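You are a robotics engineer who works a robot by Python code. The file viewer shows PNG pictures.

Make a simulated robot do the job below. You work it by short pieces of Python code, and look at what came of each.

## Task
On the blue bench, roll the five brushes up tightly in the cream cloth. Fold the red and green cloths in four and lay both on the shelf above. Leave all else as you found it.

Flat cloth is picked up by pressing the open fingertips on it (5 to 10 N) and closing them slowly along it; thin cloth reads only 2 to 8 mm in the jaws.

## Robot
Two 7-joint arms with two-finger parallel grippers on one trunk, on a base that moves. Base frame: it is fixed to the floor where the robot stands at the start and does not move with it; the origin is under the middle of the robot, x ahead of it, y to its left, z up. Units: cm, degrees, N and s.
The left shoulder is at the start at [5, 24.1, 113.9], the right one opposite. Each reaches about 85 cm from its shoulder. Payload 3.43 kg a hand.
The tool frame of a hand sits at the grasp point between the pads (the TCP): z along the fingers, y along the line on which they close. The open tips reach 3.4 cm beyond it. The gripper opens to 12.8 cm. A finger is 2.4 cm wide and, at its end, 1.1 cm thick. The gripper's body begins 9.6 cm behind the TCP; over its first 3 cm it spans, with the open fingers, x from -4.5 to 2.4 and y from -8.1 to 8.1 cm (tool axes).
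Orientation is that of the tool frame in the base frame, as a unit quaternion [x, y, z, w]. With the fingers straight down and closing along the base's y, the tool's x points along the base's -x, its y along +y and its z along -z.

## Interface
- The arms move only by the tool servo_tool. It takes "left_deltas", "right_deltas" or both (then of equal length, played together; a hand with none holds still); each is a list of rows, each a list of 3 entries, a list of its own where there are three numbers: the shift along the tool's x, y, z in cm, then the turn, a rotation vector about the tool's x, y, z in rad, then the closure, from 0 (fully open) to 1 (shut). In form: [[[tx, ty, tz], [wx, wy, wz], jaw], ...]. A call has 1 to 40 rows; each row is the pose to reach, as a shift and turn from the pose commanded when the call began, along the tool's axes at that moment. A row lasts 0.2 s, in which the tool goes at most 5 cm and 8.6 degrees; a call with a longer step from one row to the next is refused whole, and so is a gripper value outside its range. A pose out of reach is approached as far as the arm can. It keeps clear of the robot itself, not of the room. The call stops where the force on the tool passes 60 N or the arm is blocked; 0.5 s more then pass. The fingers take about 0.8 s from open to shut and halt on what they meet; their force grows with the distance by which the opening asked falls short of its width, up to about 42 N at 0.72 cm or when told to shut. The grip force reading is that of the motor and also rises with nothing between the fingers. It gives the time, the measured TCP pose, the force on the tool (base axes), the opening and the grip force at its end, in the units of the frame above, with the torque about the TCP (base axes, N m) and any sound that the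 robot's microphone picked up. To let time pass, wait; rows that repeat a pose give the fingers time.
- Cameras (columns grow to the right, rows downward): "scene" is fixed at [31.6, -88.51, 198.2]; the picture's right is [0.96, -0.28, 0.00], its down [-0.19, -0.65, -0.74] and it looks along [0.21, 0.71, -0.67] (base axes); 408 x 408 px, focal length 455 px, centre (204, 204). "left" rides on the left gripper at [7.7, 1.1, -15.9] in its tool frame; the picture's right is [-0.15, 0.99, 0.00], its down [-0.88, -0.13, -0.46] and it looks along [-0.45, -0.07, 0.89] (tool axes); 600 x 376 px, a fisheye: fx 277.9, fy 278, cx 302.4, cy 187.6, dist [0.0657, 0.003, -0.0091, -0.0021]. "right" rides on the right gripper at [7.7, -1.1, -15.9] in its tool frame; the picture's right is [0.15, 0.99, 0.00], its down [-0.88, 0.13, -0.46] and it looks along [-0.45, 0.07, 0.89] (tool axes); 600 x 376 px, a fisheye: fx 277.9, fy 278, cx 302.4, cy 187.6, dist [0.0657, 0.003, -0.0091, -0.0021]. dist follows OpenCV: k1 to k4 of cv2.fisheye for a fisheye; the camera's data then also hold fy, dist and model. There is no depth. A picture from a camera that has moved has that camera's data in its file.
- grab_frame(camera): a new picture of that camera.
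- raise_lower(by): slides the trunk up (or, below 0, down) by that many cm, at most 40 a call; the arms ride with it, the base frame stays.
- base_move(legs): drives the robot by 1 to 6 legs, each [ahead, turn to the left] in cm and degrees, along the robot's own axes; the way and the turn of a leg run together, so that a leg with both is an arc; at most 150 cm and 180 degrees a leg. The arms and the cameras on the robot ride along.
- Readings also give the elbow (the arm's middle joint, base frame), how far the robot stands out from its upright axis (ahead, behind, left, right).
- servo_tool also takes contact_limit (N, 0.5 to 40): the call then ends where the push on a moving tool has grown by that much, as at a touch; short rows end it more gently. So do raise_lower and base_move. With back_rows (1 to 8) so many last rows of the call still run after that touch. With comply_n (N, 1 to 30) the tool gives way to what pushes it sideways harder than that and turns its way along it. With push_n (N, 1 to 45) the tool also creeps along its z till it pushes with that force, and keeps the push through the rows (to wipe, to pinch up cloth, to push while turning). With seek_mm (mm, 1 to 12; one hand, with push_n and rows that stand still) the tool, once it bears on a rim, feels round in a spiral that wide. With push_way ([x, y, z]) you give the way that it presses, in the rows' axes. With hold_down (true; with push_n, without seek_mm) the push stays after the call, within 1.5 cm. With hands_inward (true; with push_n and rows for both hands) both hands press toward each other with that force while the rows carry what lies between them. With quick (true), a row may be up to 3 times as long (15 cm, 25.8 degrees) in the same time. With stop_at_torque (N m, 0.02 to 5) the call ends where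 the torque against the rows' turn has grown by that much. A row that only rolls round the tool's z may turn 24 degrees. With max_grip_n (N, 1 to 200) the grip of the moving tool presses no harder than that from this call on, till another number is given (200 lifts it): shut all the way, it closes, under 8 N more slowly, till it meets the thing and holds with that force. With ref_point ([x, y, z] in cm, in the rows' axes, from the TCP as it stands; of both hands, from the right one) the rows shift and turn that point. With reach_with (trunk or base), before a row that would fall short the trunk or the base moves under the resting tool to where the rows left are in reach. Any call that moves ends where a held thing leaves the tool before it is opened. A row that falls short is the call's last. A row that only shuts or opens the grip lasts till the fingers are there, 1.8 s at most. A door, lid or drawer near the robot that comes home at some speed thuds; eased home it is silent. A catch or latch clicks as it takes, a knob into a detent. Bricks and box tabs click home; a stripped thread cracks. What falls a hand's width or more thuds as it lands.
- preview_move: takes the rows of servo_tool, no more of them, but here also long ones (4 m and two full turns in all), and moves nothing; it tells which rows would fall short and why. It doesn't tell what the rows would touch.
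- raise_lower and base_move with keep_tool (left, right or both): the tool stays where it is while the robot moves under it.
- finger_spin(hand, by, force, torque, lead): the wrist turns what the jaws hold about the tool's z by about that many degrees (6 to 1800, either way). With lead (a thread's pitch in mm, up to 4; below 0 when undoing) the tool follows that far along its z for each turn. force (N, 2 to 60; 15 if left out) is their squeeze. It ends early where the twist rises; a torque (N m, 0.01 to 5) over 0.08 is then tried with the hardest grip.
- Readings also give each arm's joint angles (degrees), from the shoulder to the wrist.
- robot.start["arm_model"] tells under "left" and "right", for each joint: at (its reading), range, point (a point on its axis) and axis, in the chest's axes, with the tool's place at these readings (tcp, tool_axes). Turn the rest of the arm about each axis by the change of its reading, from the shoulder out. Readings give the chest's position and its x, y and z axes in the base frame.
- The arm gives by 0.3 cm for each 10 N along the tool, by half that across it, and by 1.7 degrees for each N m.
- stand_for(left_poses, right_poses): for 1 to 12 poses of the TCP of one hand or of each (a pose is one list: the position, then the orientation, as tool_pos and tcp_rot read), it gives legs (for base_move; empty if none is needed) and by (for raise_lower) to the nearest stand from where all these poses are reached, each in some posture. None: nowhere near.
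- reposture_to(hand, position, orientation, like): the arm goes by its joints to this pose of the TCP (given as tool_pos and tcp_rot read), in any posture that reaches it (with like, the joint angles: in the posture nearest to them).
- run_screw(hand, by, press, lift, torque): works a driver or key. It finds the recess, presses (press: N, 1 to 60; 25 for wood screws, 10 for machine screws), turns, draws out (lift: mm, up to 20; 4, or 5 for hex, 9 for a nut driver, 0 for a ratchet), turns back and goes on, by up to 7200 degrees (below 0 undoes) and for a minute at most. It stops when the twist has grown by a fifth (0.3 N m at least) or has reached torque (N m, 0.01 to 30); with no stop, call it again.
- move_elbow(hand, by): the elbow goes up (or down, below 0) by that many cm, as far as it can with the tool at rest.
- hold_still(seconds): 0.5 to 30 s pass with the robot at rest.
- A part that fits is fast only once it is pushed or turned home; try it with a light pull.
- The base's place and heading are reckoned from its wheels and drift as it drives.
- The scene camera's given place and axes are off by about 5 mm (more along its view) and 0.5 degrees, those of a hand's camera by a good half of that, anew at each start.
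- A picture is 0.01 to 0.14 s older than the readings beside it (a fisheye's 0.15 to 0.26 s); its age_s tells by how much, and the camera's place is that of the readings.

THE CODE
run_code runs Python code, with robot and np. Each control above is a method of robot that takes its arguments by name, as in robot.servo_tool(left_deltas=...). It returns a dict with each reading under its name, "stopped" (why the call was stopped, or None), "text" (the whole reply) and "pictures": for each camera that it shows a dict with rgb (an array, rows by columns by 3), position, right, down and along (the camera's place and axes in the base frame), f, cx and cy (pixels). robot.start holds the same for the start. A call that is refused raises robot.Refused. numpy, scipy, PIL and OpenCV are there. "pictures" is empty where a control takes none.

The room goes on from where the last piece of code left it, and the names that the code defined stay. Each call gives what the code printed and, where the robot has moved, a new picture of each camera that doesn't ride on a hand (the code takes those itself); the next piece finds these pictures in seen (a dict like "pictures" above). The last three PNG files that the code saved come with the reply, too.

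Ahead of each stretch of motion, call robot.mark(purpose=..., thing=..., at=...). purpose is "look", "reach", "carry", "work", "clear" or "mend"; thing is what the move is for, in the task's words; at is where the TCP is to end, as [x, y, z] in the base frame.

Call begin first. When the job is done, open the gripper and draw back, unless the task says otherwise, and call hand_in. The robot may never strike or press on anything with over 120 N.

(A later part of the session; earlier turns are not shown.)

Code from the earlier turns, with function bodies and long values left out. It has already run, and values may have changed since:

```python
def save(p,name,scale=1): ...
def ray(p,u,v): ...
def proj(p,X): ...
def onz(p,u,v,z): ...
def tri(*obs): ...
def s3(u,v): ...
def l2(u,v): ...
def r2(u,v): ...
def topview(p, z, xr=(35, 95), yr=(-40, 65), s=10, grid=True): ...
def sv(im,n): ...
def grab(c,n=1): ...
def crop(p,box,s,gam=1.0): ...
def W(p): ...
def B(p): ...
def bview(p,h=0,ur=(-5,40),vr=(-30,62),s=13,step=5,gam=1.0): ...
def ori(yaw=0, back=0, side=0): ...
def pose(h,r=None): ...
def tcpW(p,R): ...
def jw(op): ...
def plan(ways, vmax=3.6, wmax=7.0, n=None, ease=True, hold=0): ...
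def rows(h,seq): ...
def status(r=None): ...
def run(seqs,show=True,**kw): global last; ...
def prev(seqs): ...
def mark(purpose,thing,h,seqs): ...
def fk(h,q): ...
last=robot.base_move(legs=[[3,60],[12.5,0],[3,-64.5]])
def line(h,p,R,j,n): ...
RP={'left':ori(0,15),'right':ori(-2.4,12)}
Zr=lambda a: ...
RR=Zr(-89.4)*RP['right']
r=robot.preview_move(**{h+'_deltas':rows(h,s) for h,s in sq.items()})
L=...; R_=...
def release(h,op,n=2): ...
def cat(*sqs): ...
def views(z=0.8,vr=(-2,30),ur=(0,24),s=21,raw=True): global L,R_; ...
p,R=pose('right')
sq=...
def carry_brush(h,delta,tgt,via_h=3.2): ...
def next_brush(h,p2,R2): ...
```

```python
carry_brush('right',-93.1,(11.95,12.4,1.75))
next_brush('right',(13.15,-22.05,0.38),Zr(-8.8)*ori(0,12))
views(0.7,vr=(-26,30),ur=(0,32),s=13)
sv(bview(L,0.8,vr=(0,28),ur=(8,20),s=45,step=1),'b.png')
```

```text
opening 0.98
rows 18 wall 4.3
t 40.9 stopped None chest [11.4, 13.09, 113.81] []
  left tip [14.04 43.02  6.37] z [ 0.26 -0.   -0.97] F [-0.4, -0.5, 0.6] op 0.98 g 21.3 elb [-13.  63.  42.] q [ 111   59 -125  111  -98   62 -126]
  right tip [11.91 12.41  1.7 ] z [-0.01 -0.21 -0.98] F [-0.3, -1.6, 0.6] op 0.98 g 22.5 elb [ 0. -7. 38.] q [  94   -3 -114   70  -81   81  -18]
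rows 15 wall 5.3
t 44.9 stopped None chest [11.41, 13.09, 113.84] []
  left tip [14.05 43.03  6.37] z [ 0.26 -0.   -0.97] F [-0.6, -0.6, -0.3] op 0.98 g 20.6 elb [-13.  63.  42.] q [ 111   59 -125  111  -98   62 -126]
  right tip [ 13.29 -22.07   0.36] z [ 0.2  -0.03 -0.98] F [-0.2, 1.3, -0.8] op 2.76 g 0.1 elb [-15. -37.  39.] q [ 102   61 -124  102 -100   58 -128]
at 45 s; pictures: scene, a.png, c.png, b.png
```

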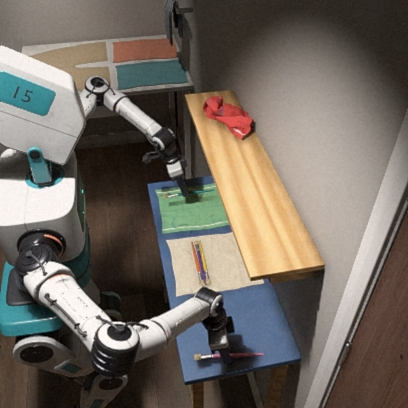

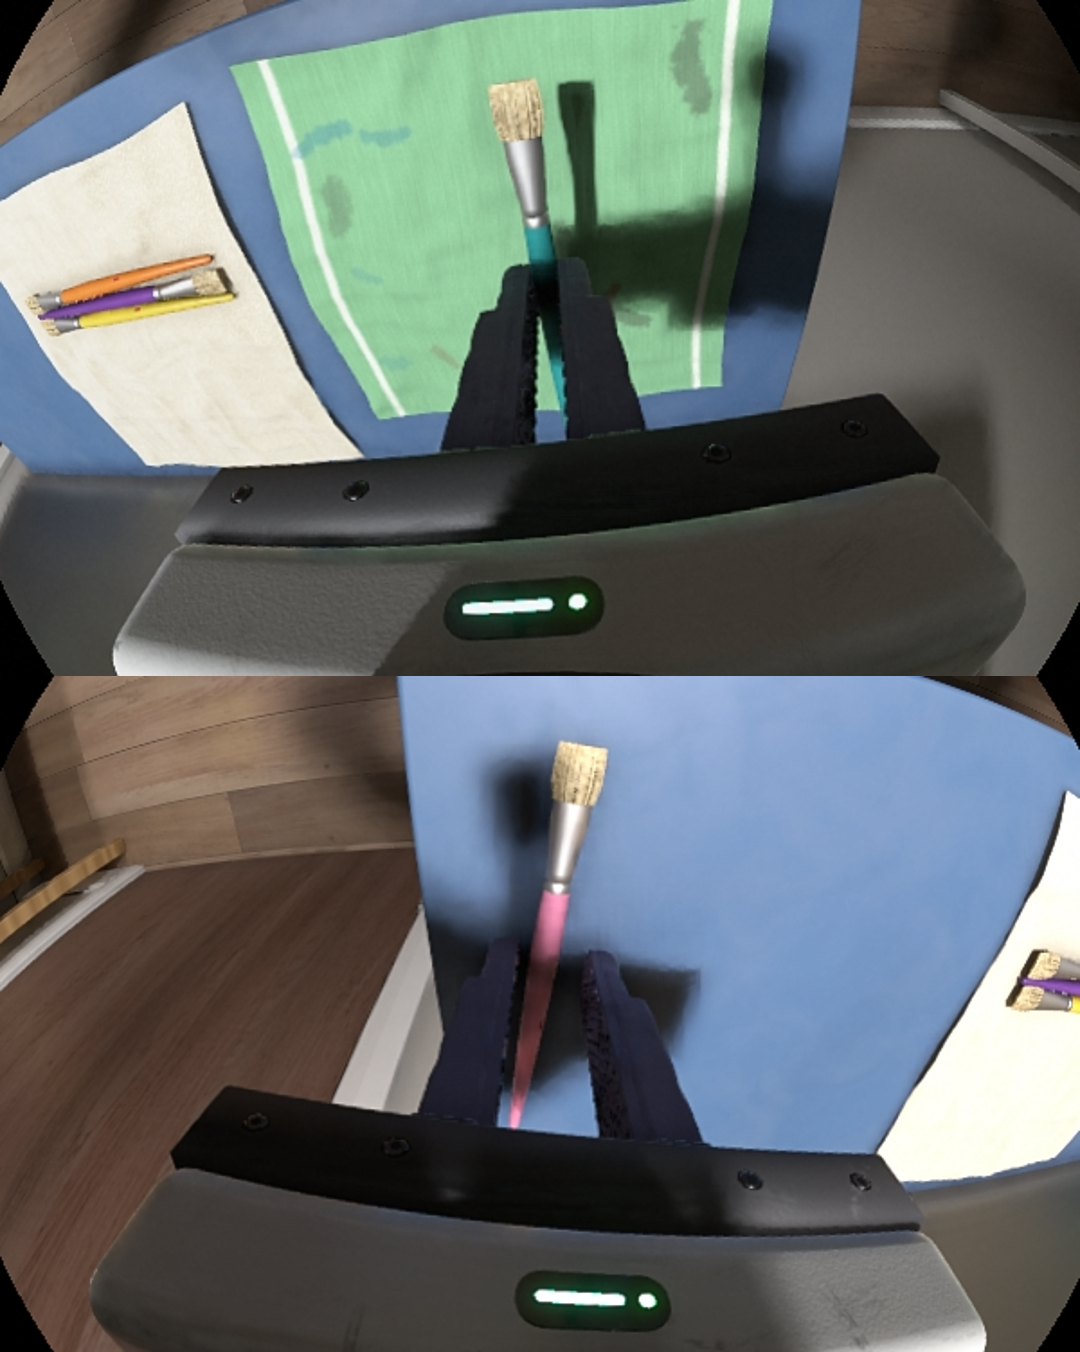

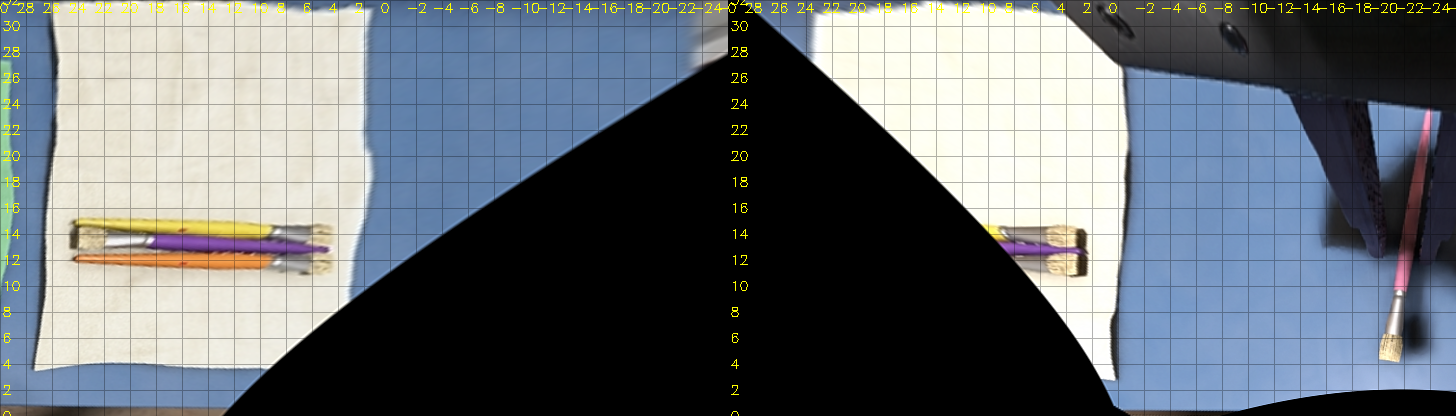

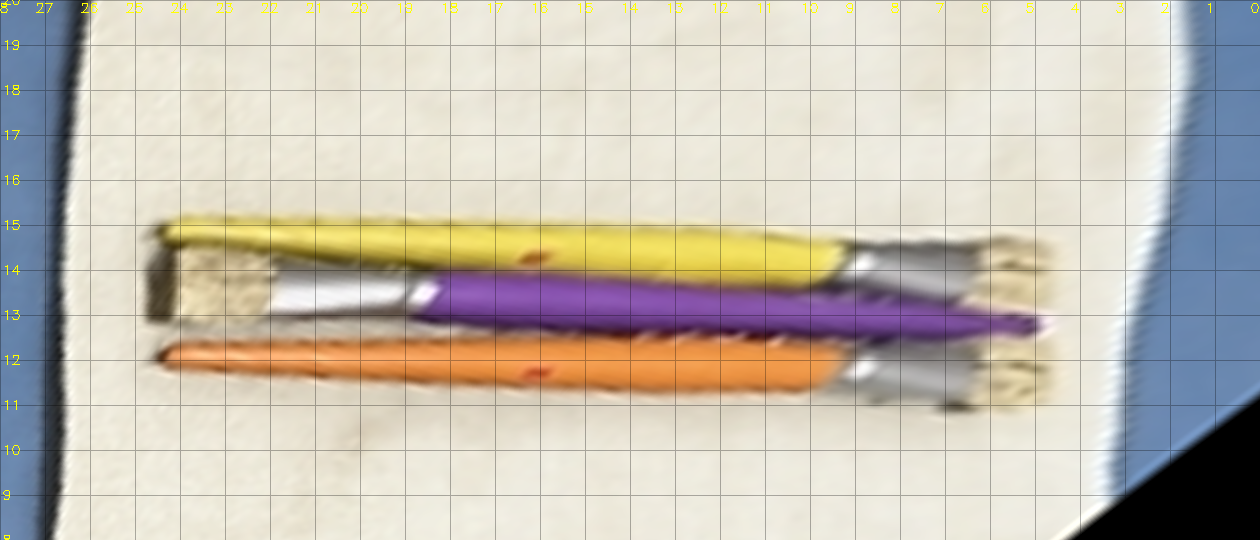

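```python
carry_brush('right',-90-2.2+8.8,(12.55,14.2,1.8),via_h=3.4)
p,R=pose('right')
robot.mark(purpose='clear',thing='brushes',at=list(tcpW(p,R).round(1)))
run({'right':release('right',1.9,1)},show=False)
RL=Zr(87.8)*RP['left']
def ori2(yaw,back=0,side=0): return Zr(-2)*ori(yaw,back,side)
sq=plan({'right':[(p+[0,0,2.5],R,jw(2.2)),((10,3,5),ori2(-90,0,-2),jw(3)),((6,-11,5),ori2(-90,0,-15),jw(4)),((6,-11.5,5),ori2(-90,0,-15),jw(4))],
         'left':[((14,43,6.4),RP['left'],1),((14,38,6.2),Zr(15)*RP['left'],1),((13.8,22,5),Zr(60)*RP['left'],1),((13.8,12.0,3.4),RL,1)]},hold=1)
r=robot.preview_move(**{h+'_deltas':rows(h,s) for h,s in sq.items()}); print(r['text'])
if 'every row' in r['text']:
    mark('carry','brushes','left',sq); run(sq)
views(1.5,vr=(-2,30),ur=(0,24))
```

```text
opening 0.98
rows 16 wall 3.9
t 49.8 stopped None chest [11.41, 13.09, 113.93] []
  left tip [14.05 43.01  6.37] z [ 0.26 -0.   -0.97] F [-0.7, -0.1, 0.0] op 0.98 g 20.8 elb [-13.  63.  42.] q [ 111   59 -125  111  -98   62 -126]
  right tip [12.59 14.24  1.87] z [-0.01 -0.21 -0.98] F [0.7, 0.6, 0.7] op 0.98 g 25.0 elb [-0. -6. 37.] q [  91   -5 -110   65  -84   84  -19]
every row is in reach
rows 18 wall 3.9
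t 54.2 stopped None chest [11.4, 13.08, 114.0] []
  left tip [13.79 12.02  3.52] z [ 0.01  0.26 -0.97] F [1.8, -1.0, 1.0] op 0.98 g 20.7 elb [ 0. 31. 38.] q [  93   -9 -111   59  -82   87  -25]
  right tip [  6.05 -11.5    5.02] z [ 0.01  0.26 -0.97] F [0.4, 0.8, -2.1] op 4.03 g 0.1 elb [-16. -38.  38.] q [  95   65 -107  111  -82   67  -46]
at 54 s; pictures: scene, a.png, c.png
```

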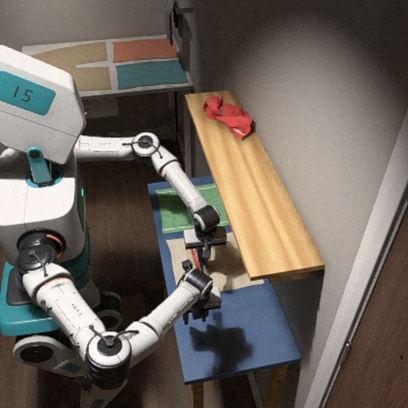

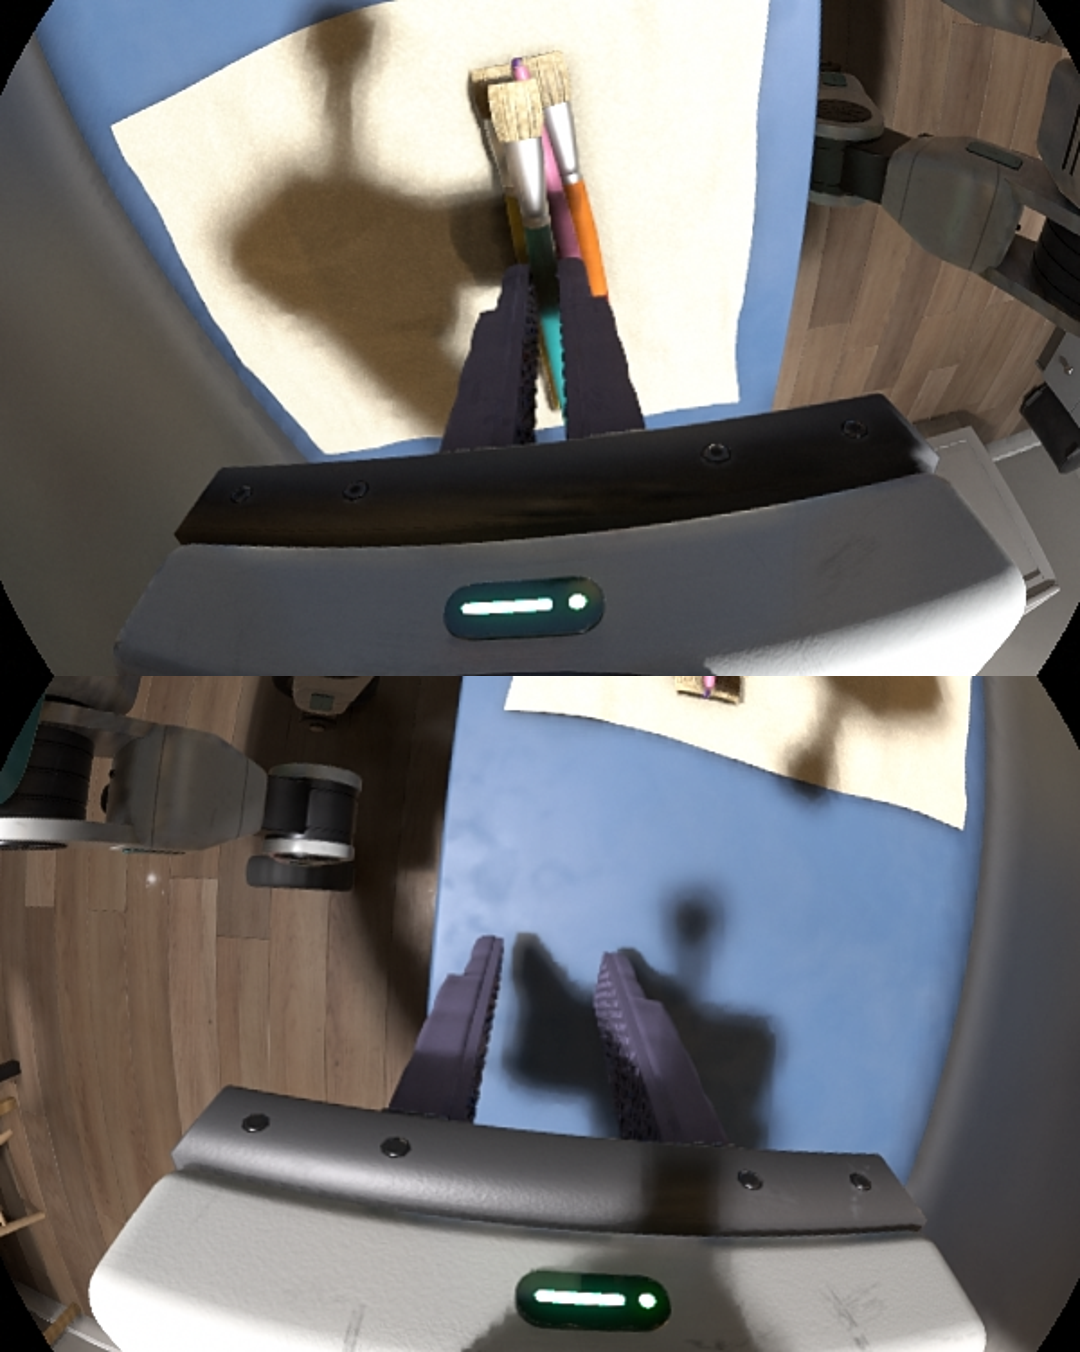

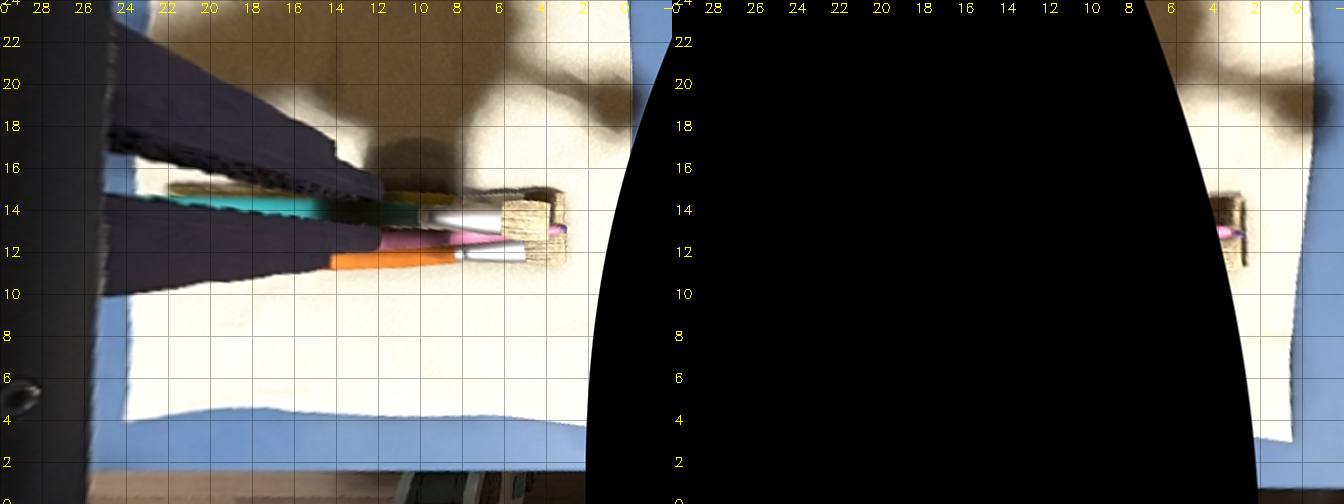

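```python
sq=plan({'left':[((13.7,12.0,2.3),RL,1)]},vmax=1.0)
mark('carry','brushes','left',sq)
sq['left']+=[(sq['left'][-1][0],RL,jw(1.9))]*1
run(sq,show=False)
p,R=pose('left')
OL=lambda back=0,side=16: ori2(90,back,side)
OR=lambda back=0,side=16: ori2(-90,back,-side)
sq=plan({'left':[(p+[0,0,2],R,jw(2.2)),((9,17,5),OL(0,3),jw(3.5)),((6.2,20.6,3.5),OL(),jw(4.2))],
         'right':[((6,-11,5),OR(),jw(4)),((6,-5,4.5),OR(),jw(4.2)),((5.7,6.6,3.5),OR(),jw(4.2))]})
r=robot.preview_move(**{h+'_deltas':rows(h,s) for h,s in sq.items()}); print(r['text'])
if 'every row' in r['text']:
    mark('reach','cream cloth','left',sq); run(sq)
views(0.7,vr=(-2,30),ur=(0,24))
```

```text
every row is in reach
rows 9 wall 1.3
t 57.9 stopped None chest [11.4, 13.09, 114.05] []
  left tip [ 6.22 20.55  3.47] z [-0.01 -0.27 -0.96] F [0.0, 0.8, 2.4] op 4.06 g 0.0 elb [-4. 55. 38.] q [  93   38 -107  109  -87   60  -22]
  right tip [5.61 6.63 3.49] z [ 0.01  0.27 -0.96] F [0.5, 0.6, -0.8] op 4.03 g 0.1 elb [ -5. -28.  38.] q [  92   37 -107  110  -88   59  -18]
at 58 s; pictures: scene, a.png, c.png
```

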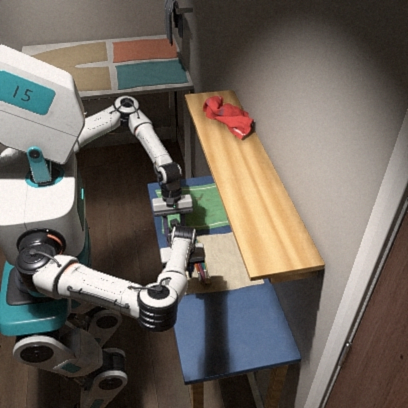

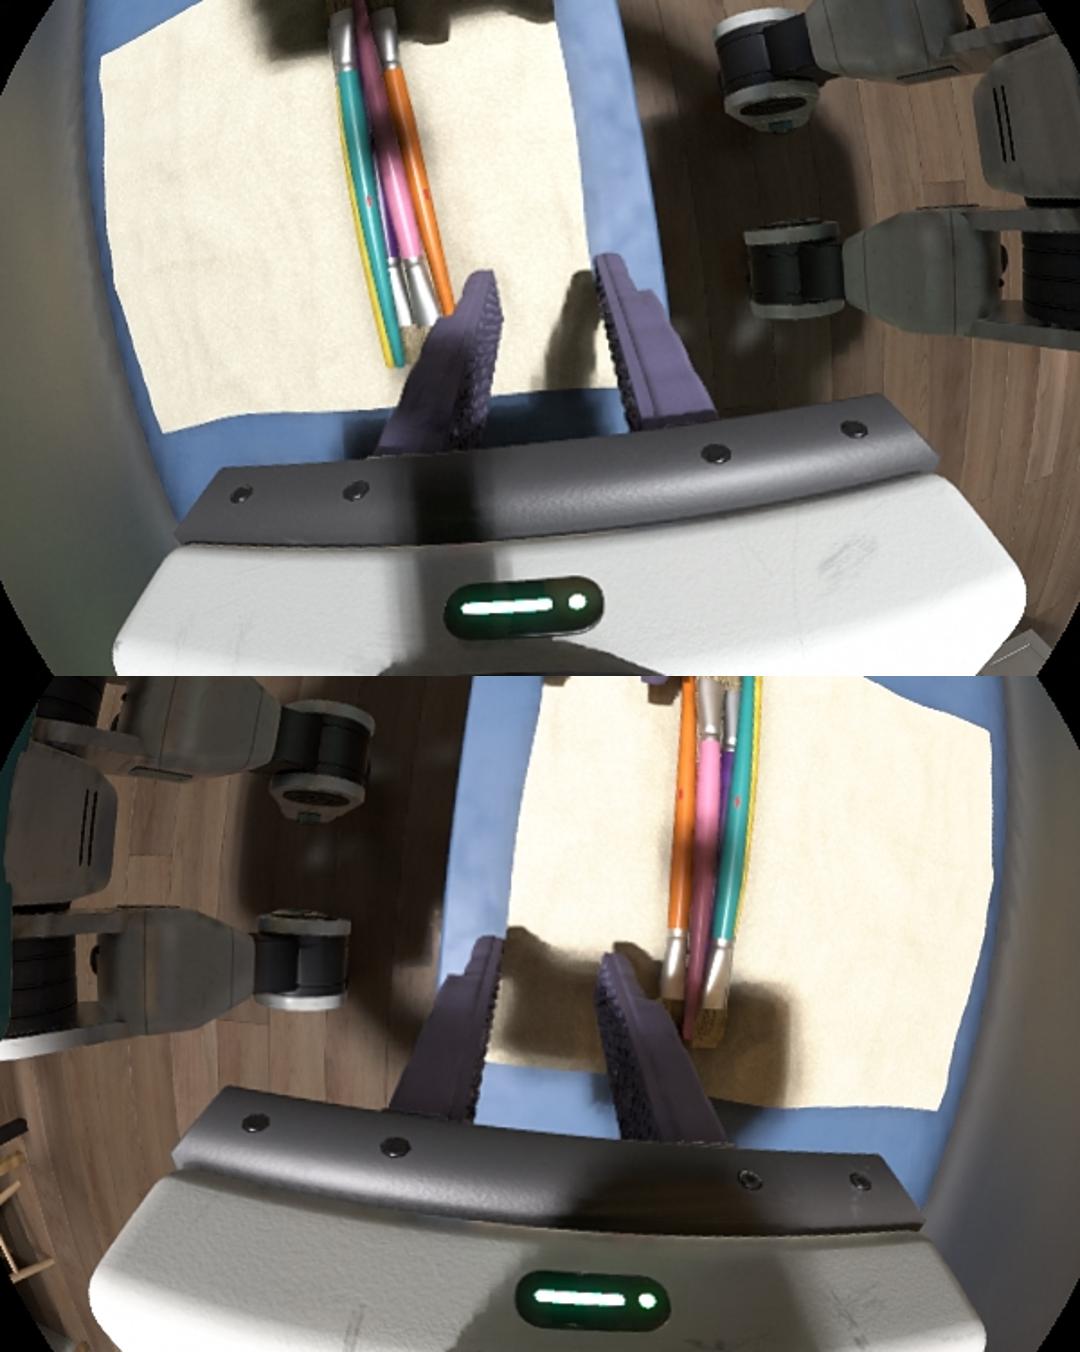

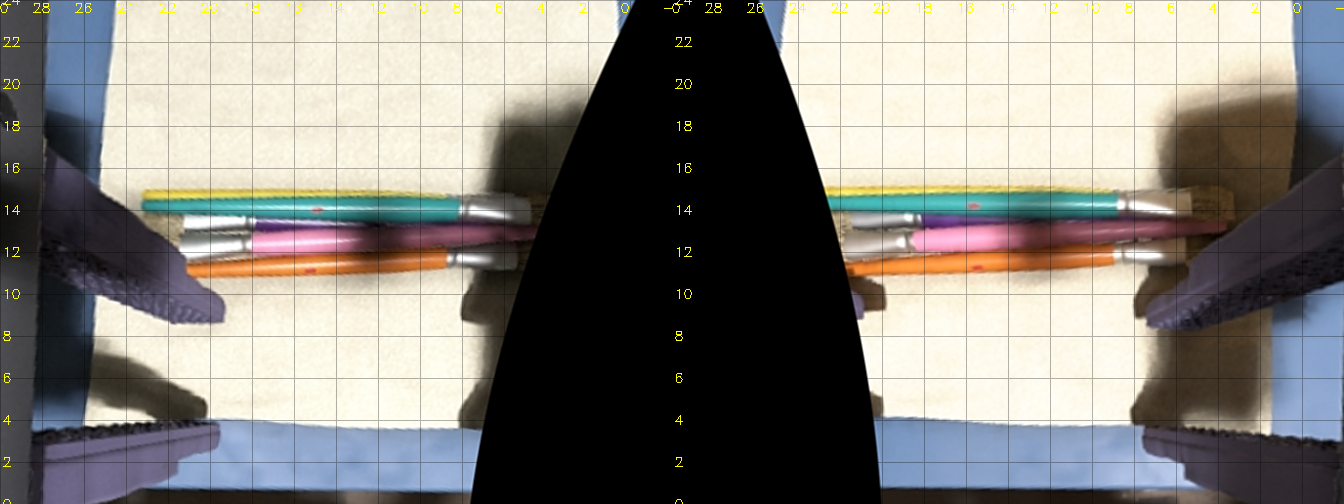

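```python
def low(R,op):
    # how far the lowest fingertip corner lies under the tip centre
    x=R.apply([1,0,0])[2]; y=R.apply([0,1,0])[2]
    return abs(x)*1.2+abs(y)*(op/2+1.1)
def pinch(hands,op0,push=7,grip=30,step=0.55,shift=None):
    sq={}
    for h in hands:
        p,R=pose(h)
        ops=list(np.arange(op0-step,0.9,-step))+[0,0]
        d=np.zeros(3) if shift is None else np.array(shift[h],float)
        sq[h]=[(p,R,jw(op0))]*3+[(p+d*(1-max(o,0.3)/op0),R,jw(o)) for o in ops]
    way=pose(hands[0])[1].inv().apply([0,0,-1])
    return run(sq,push_n=push,push_way=[round(float(x),3) for x in way],max_grip_n=grip)
print(OL().inv().apply([0,0,-1]),OR().inv().apply([0,0,-1]))
hh=low(OL(),4)+0.25
sq=plan({'left':[((6.45,20.6,hh),OL(),jw(4))],'right':[((6.0,6.6,hh),OR(),jw(4))]},vmax=1.5)
mark('reach','cream cloth','left',sq); run(sq)
robot.mark(purpose='work',thing='cream cloth',at=list(tcpW(*pose('left')).round(1)))
r=pinch(['left','right'],4.0); print(r['text'].split('\n')[-1])
views(0.3,vr=(-2,30),ur=(0,24))
```

```text
[-0.28  0.    0.96] [-0.28 -0.    0.96]
rows 4 wall 2.1
t 59.1 stopped None chest [11.4, 13.08, 114.05] []
  left tip [ 6.45 20.65  0.53] z [-0.01 -0.27 -0.96] F [0.5, 1.1, 1.9] op 4.06 g 0.1 elb [-4. 55. 36.] q [  89   37 -109  107  -90   57  -22]
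  right tip [6.01 6.5  0.55] z [ 0.    0.27 -0.96] F [-0.1, 0.8, -0.2] op 4.03 g 0.0 elb [ -5. -27.  36.] q [  89   36 -109  108  -91   57  -19]
rows 10 wall 24.4
t 63.2 stopped None chest [11.31, 13.1, 114.06] []
  left tip [ 6.5  20.57  0.48] z [-0.01 -0.28 -0.96] F [0.7, 0.6, 6.9] op 0.24 g 25.5 elb [-4. 55. 36.] q [  89   37 -108  107  -90   57  -23]
  right tip [6.03 6.63 0.45] z [ 0.01  0.28 -0.96] F [-0.6, 0.5, 6.6] op 0.24 g 25.7 elb [ -5. -27.  36.] q [  89   36 -108  108  -92   56  -18]
chest axes: [[0.9956, -0.0934, 0.0011], [0.0934, 0.9956, -0.0001], [-0.0011, 0.0002, 1.0]]
at 63 s; pictures: scene, a.png, c.png
```

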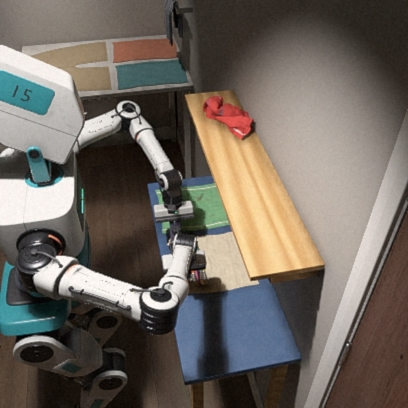

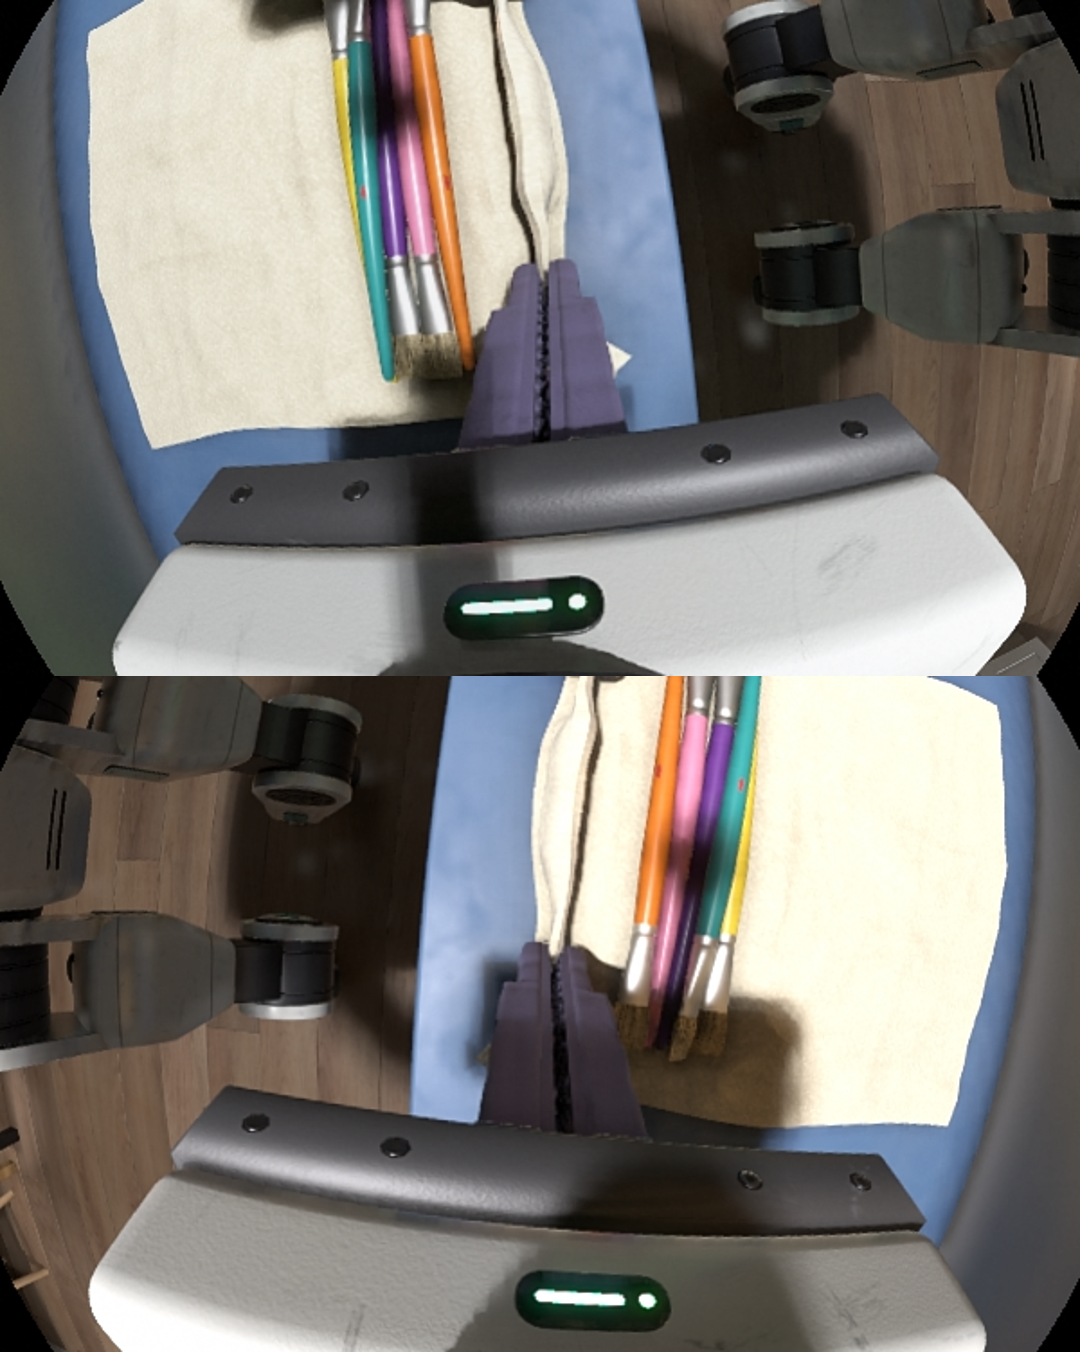

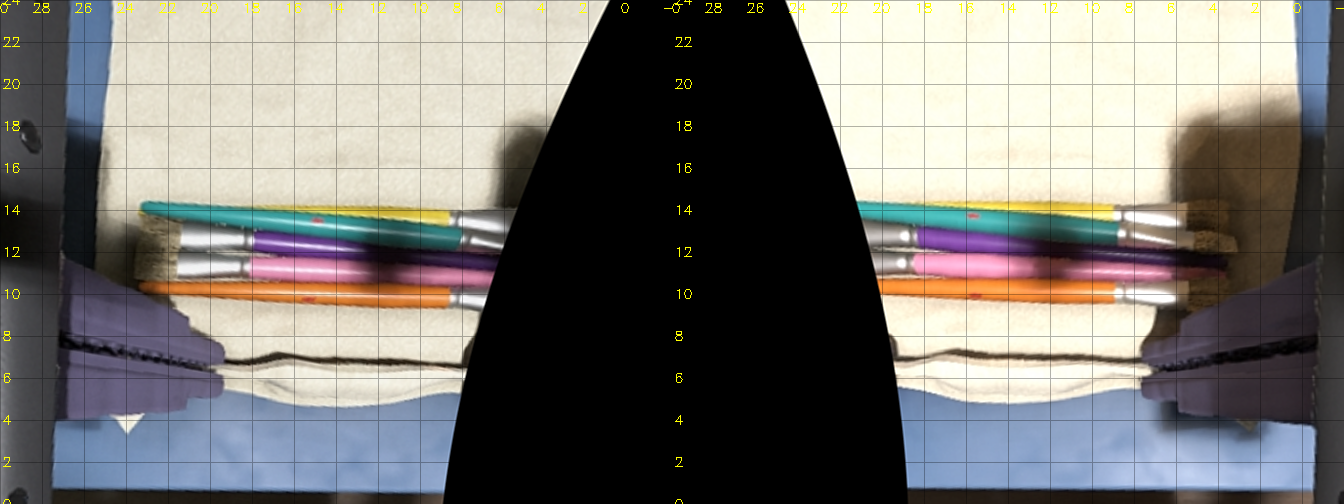

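```python
def both(u,h,back,j,vl=20.6,vr=6.6,side=16,dl=0.25):
    return {'left':((u+dl,vl,h),OL(back,side),j),'right':((u-dl,vr,h),OR(back,side),j)}
def ways(*ws): return {h:[w[h] for w in ws] for h in ws[0]}
sq=plan(ways(both(6.9,2.6,4,1),both(9.5,4.0,10,1),both(13.5,3.9,12,1),both(16.5,2.9,10,1)),vmax=1.3)
r=robot.preview_move(**{h+'_deltas':rows(h,s) for h,s in sq.items()}); print(r['text'])
mark('work','cream cloth','left',sq); run(sq)
views(1.0,vr=(-2,30),ur=(0,24))
```

```text
every row is in reach
rows 12 wall 19.5
t 66.0 stopped None chest [11.4, 13.09, 114.05] []
  left tip [16.73 20.62  2.46] z [ 0.16 -0.28 -0.95] F [-1.3, 0.1, 1.1] op 0.21 g 25.3 elb [-3. 53. 36.] q [  89   33 -105   94  -92   56  -31]
  right tip [16.24  6.54  2.55] z [ 0.18  0.27 -0.95] F [-0.7, 2.6, -0.6] op 0.21 g 25.7 elb [ -4. -25.  36.] q [  90   32 -106   95  -94   56  -26]
at 66 s; pictures: scene, a.png, c.png
```

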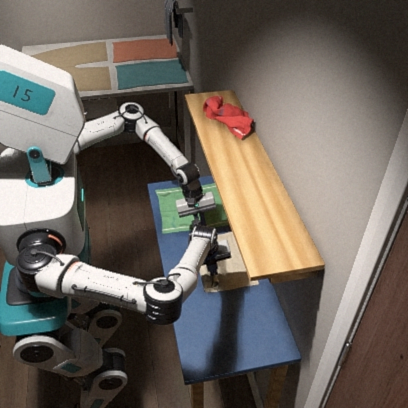

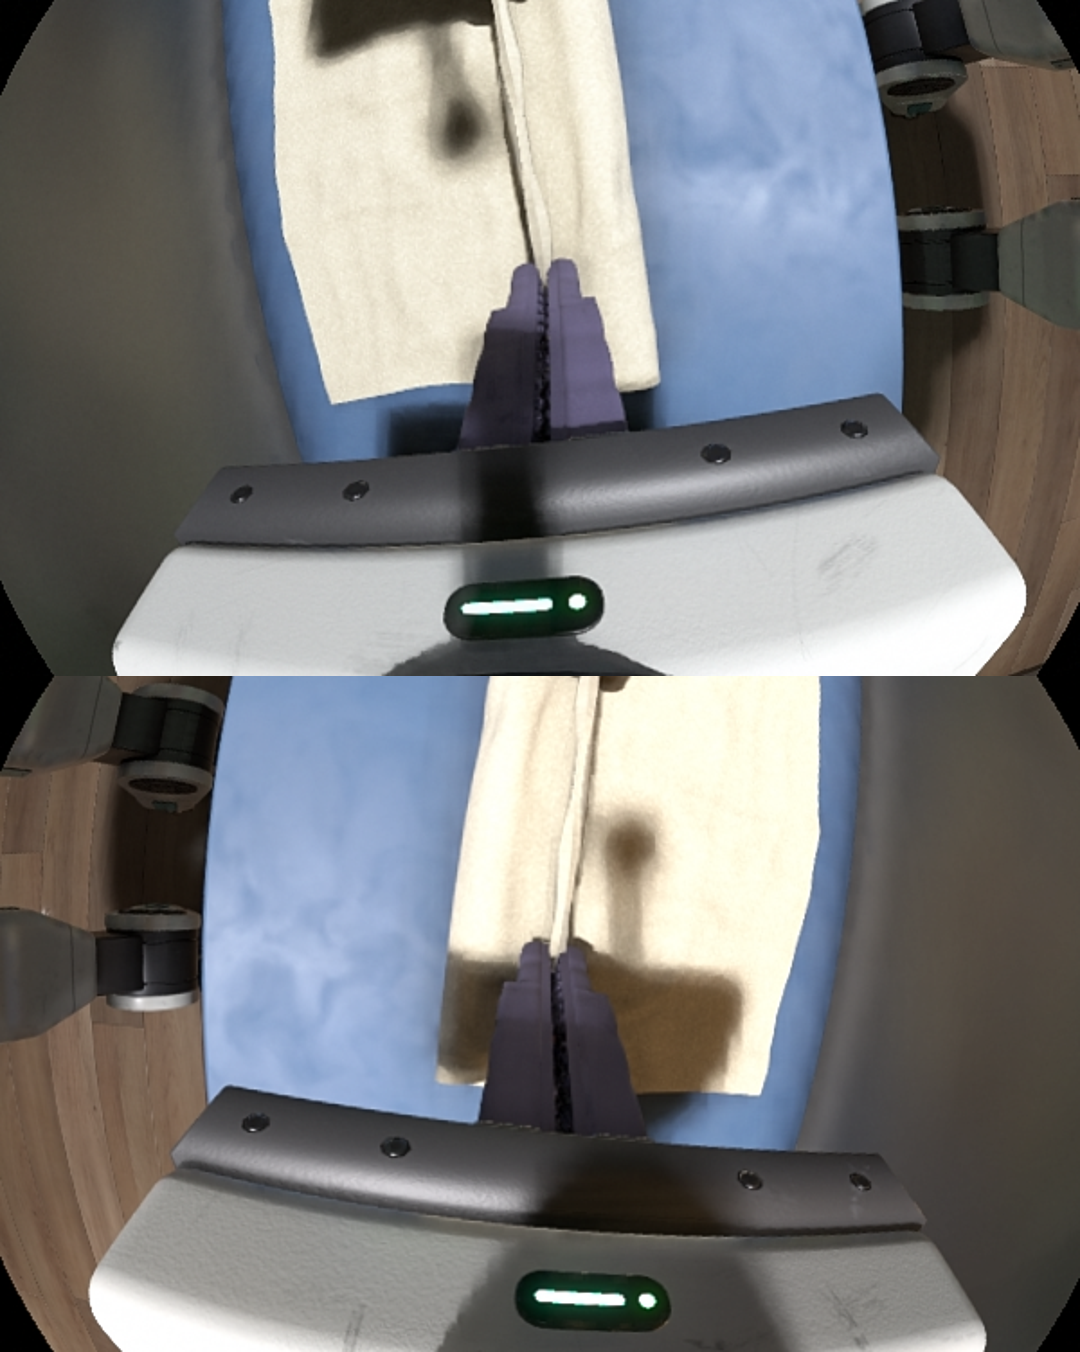

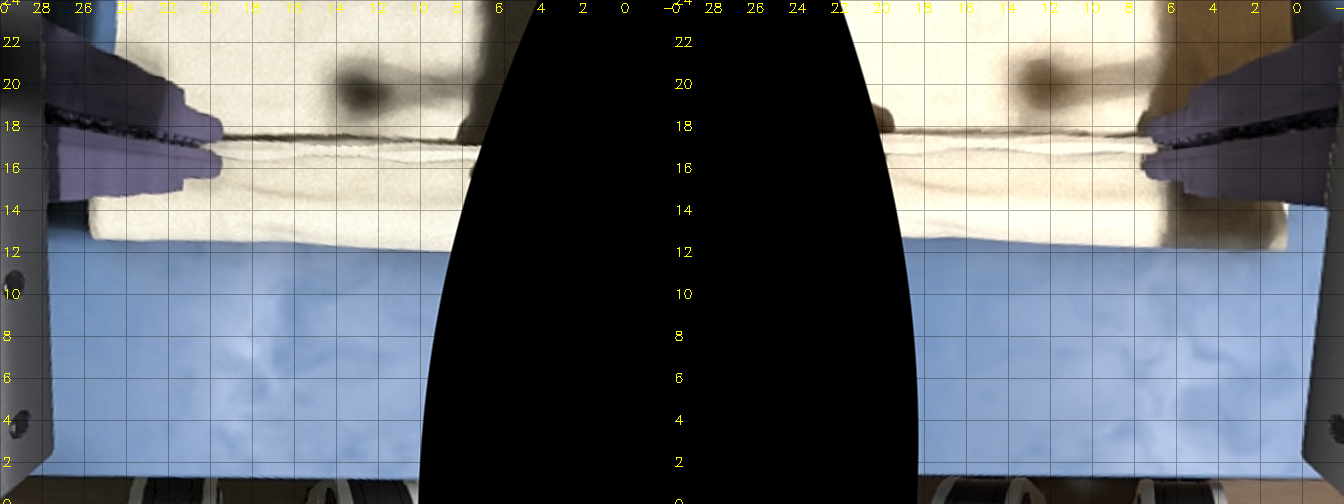

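```python
S=grab('scene',6)
sv(crop(S,(165,215,275,305),11,1.0),'b.png')
def enh(im,lo=110,hi=255): return np.clip((im.astype(float)-lo)*255/(hi-lo),0,255).astype(np.uint8)
sv(np.hstack([bview(L,0.2,vr=(-2,30),ur=(6,36),s=21,step=2),bview(R_,0.2,vr=(-2,30),ur=(6,36),s=21,step=2)]),'c.png')
```

```text
at 66 s; pictures: b.png, c.png
```

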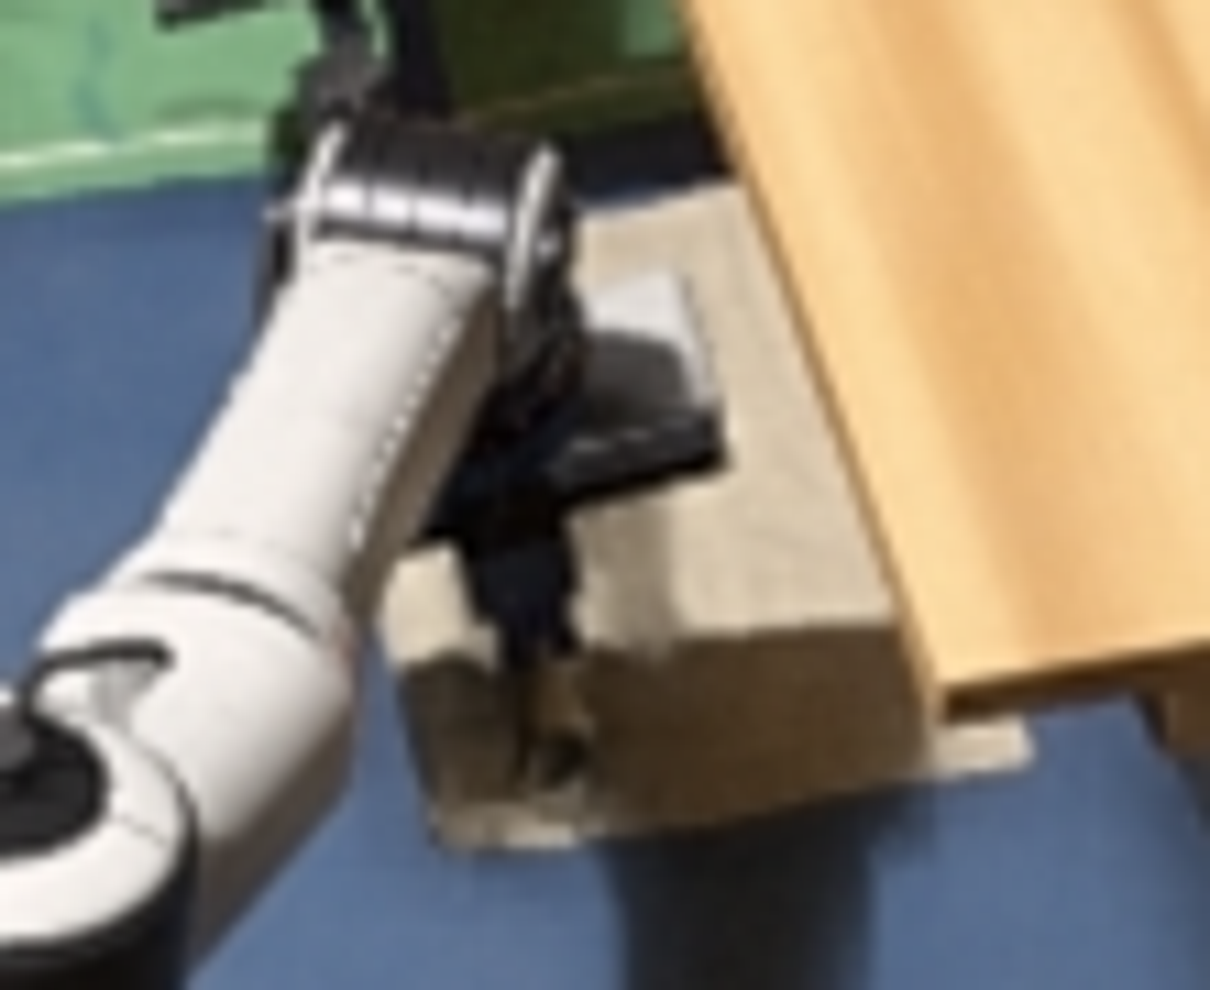

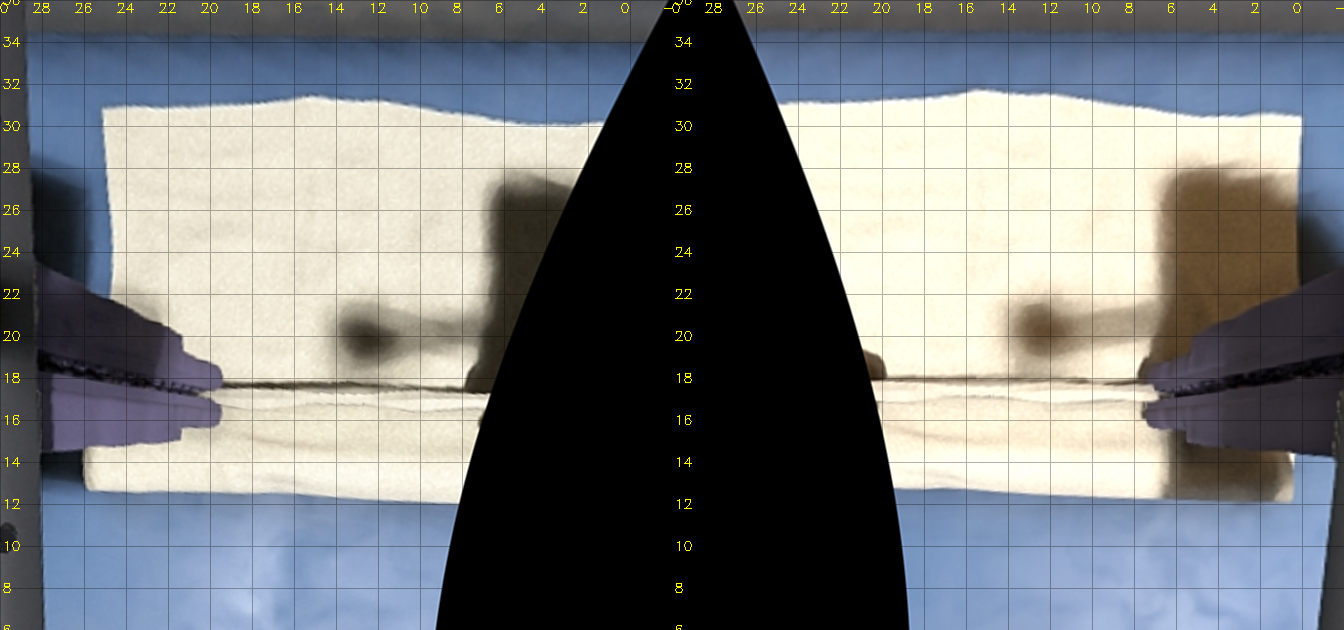

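```python
sq1=plan(ways(both(17.5,2.25,0,1)),vmax=1.0,n=2,ease=False)
mark('work','cream cloth','left',sq1)
for h in sq1: sq1[h]+=[(sq1[h][-1][0],sq1[h][-1][1],jw(1.6))]
run(sq1,show=False)
sq=plan(ways(both(20.3,2.2,0,jw(1.6)),both(20.0,4.2,8,jw(3.5)),both(15.0,5.0,20,jw(7.5),19.4,7.3,18)),vmax=2.0)
r=robot.preview_move(**{h+'_deltas':rows(h,s) for h,s in sq.items()}); print(r['text'])
mark('reach','cream cloth','left',sq); run(sq)
views(1.0,vr=(-2,30),ur=(6,34))
```

```text
every row is in reach
rows 8 wall 10.6
t 73.9 stopped None chest [11.4, 13.09, 113.96] []
  left tip [15.23 19.41  5.03] z [ 0.31 -0.32 -0.89] F [0.4, 0.4, -1.6] op 7.56 g 0.0 elb [-4. 55. 38.] q [  94   37 -109  108 -108   50  -16]
  right tip [14.77  7.39  5.03] z [ 0.34  0.29 -0.9 ] F [0.1, 1.0, -0.6] op 7.53 g 0.0 elb [ -5. -27.  38.] q [  94   36 -109  109 -110   52  -10]
at 74 s; pictures: scene, a.png, c.png
```

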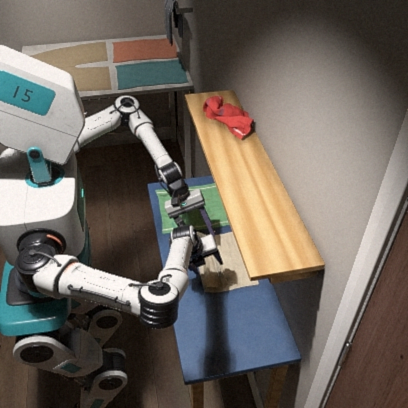

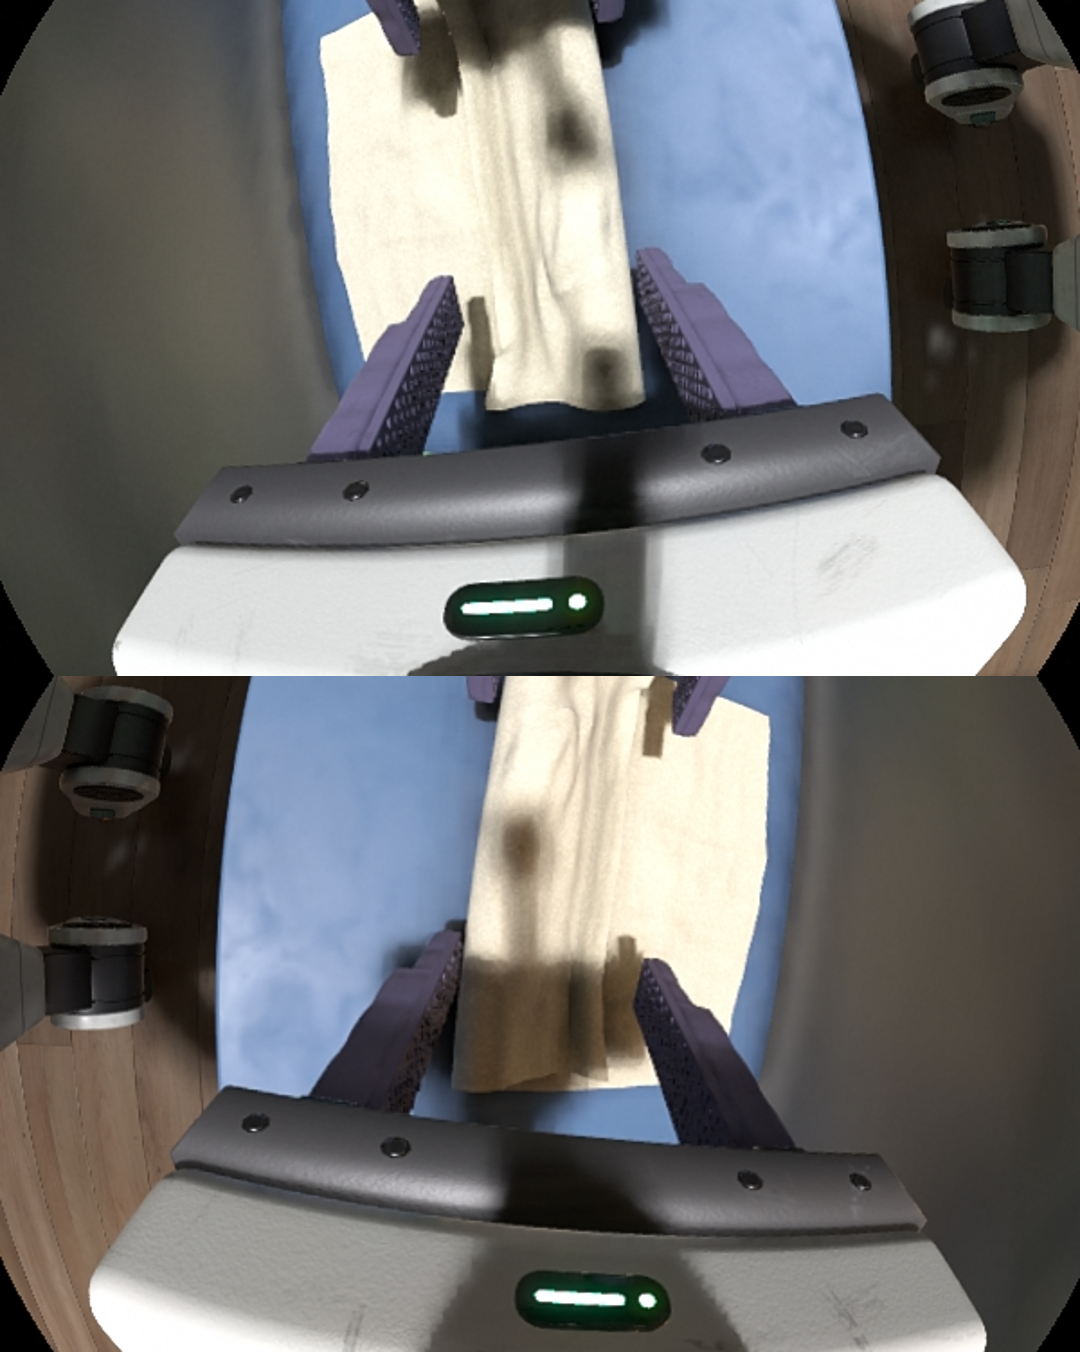

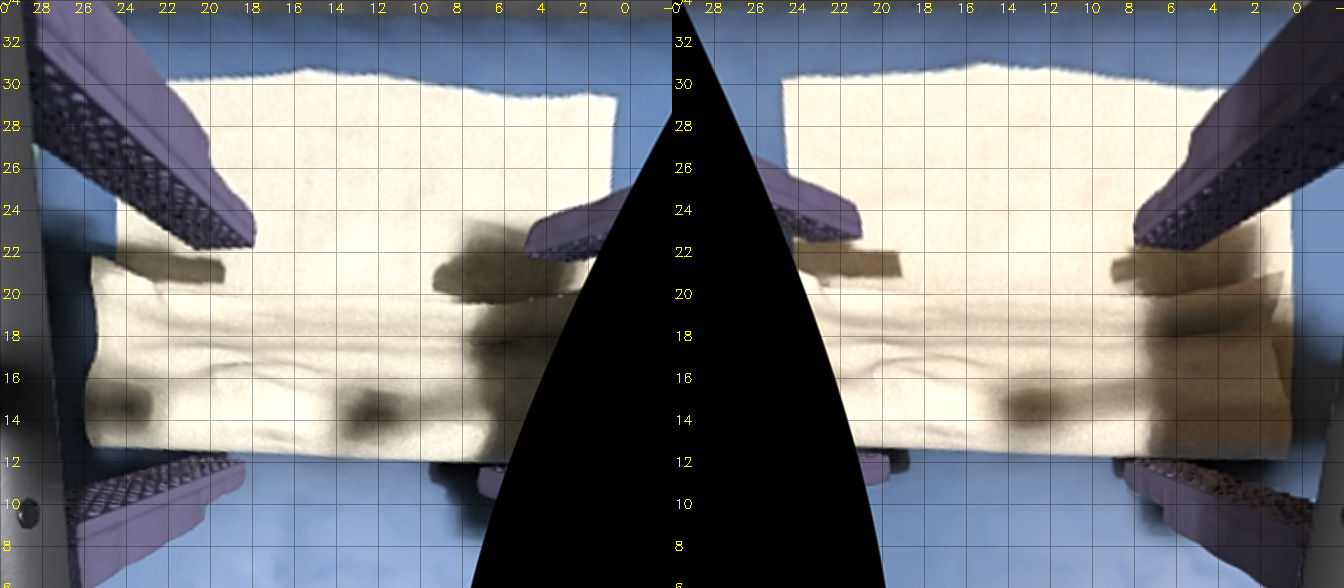

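```python
def B2(u,h,back,op,side=18): return both(u,h,back,jw(op),19.4,7.3,side,0.22)
h0=0.37+0.33
sq=plan(ways(B2(15.5,3.2,6,7.5),B2(15.6,h0,0,7.4)),vmax=1.5)
mark('reach','cream cloth','left',sq); run(sq)
views(1.0,vr=(-2,30),ur=(6,34))
```

```text
rows 6 wall 6.0
t 75.6 stopped None chest [11.4, 13.08, 113.96] []
  left tip [15.8  19.34  0.63] z [-0.01 -0.31 -0.95] F [-0.7, 2.4, 1.8] op 7.56 g 0.0 elb [-2. 51. 35.] q [  86   28 -104   83  -79   60  -41]
  right tip [15.36  7.3   0.67] z [ 0.01  0.32 -0.95] F [0.2, 1.0, 0.1] op 7.53 g 0.1 elb [ -3. -24.  35.] q [  86   29 -104   84  -80   59  -37]
at 76 s; pictures: scene, a.png, c.png
```

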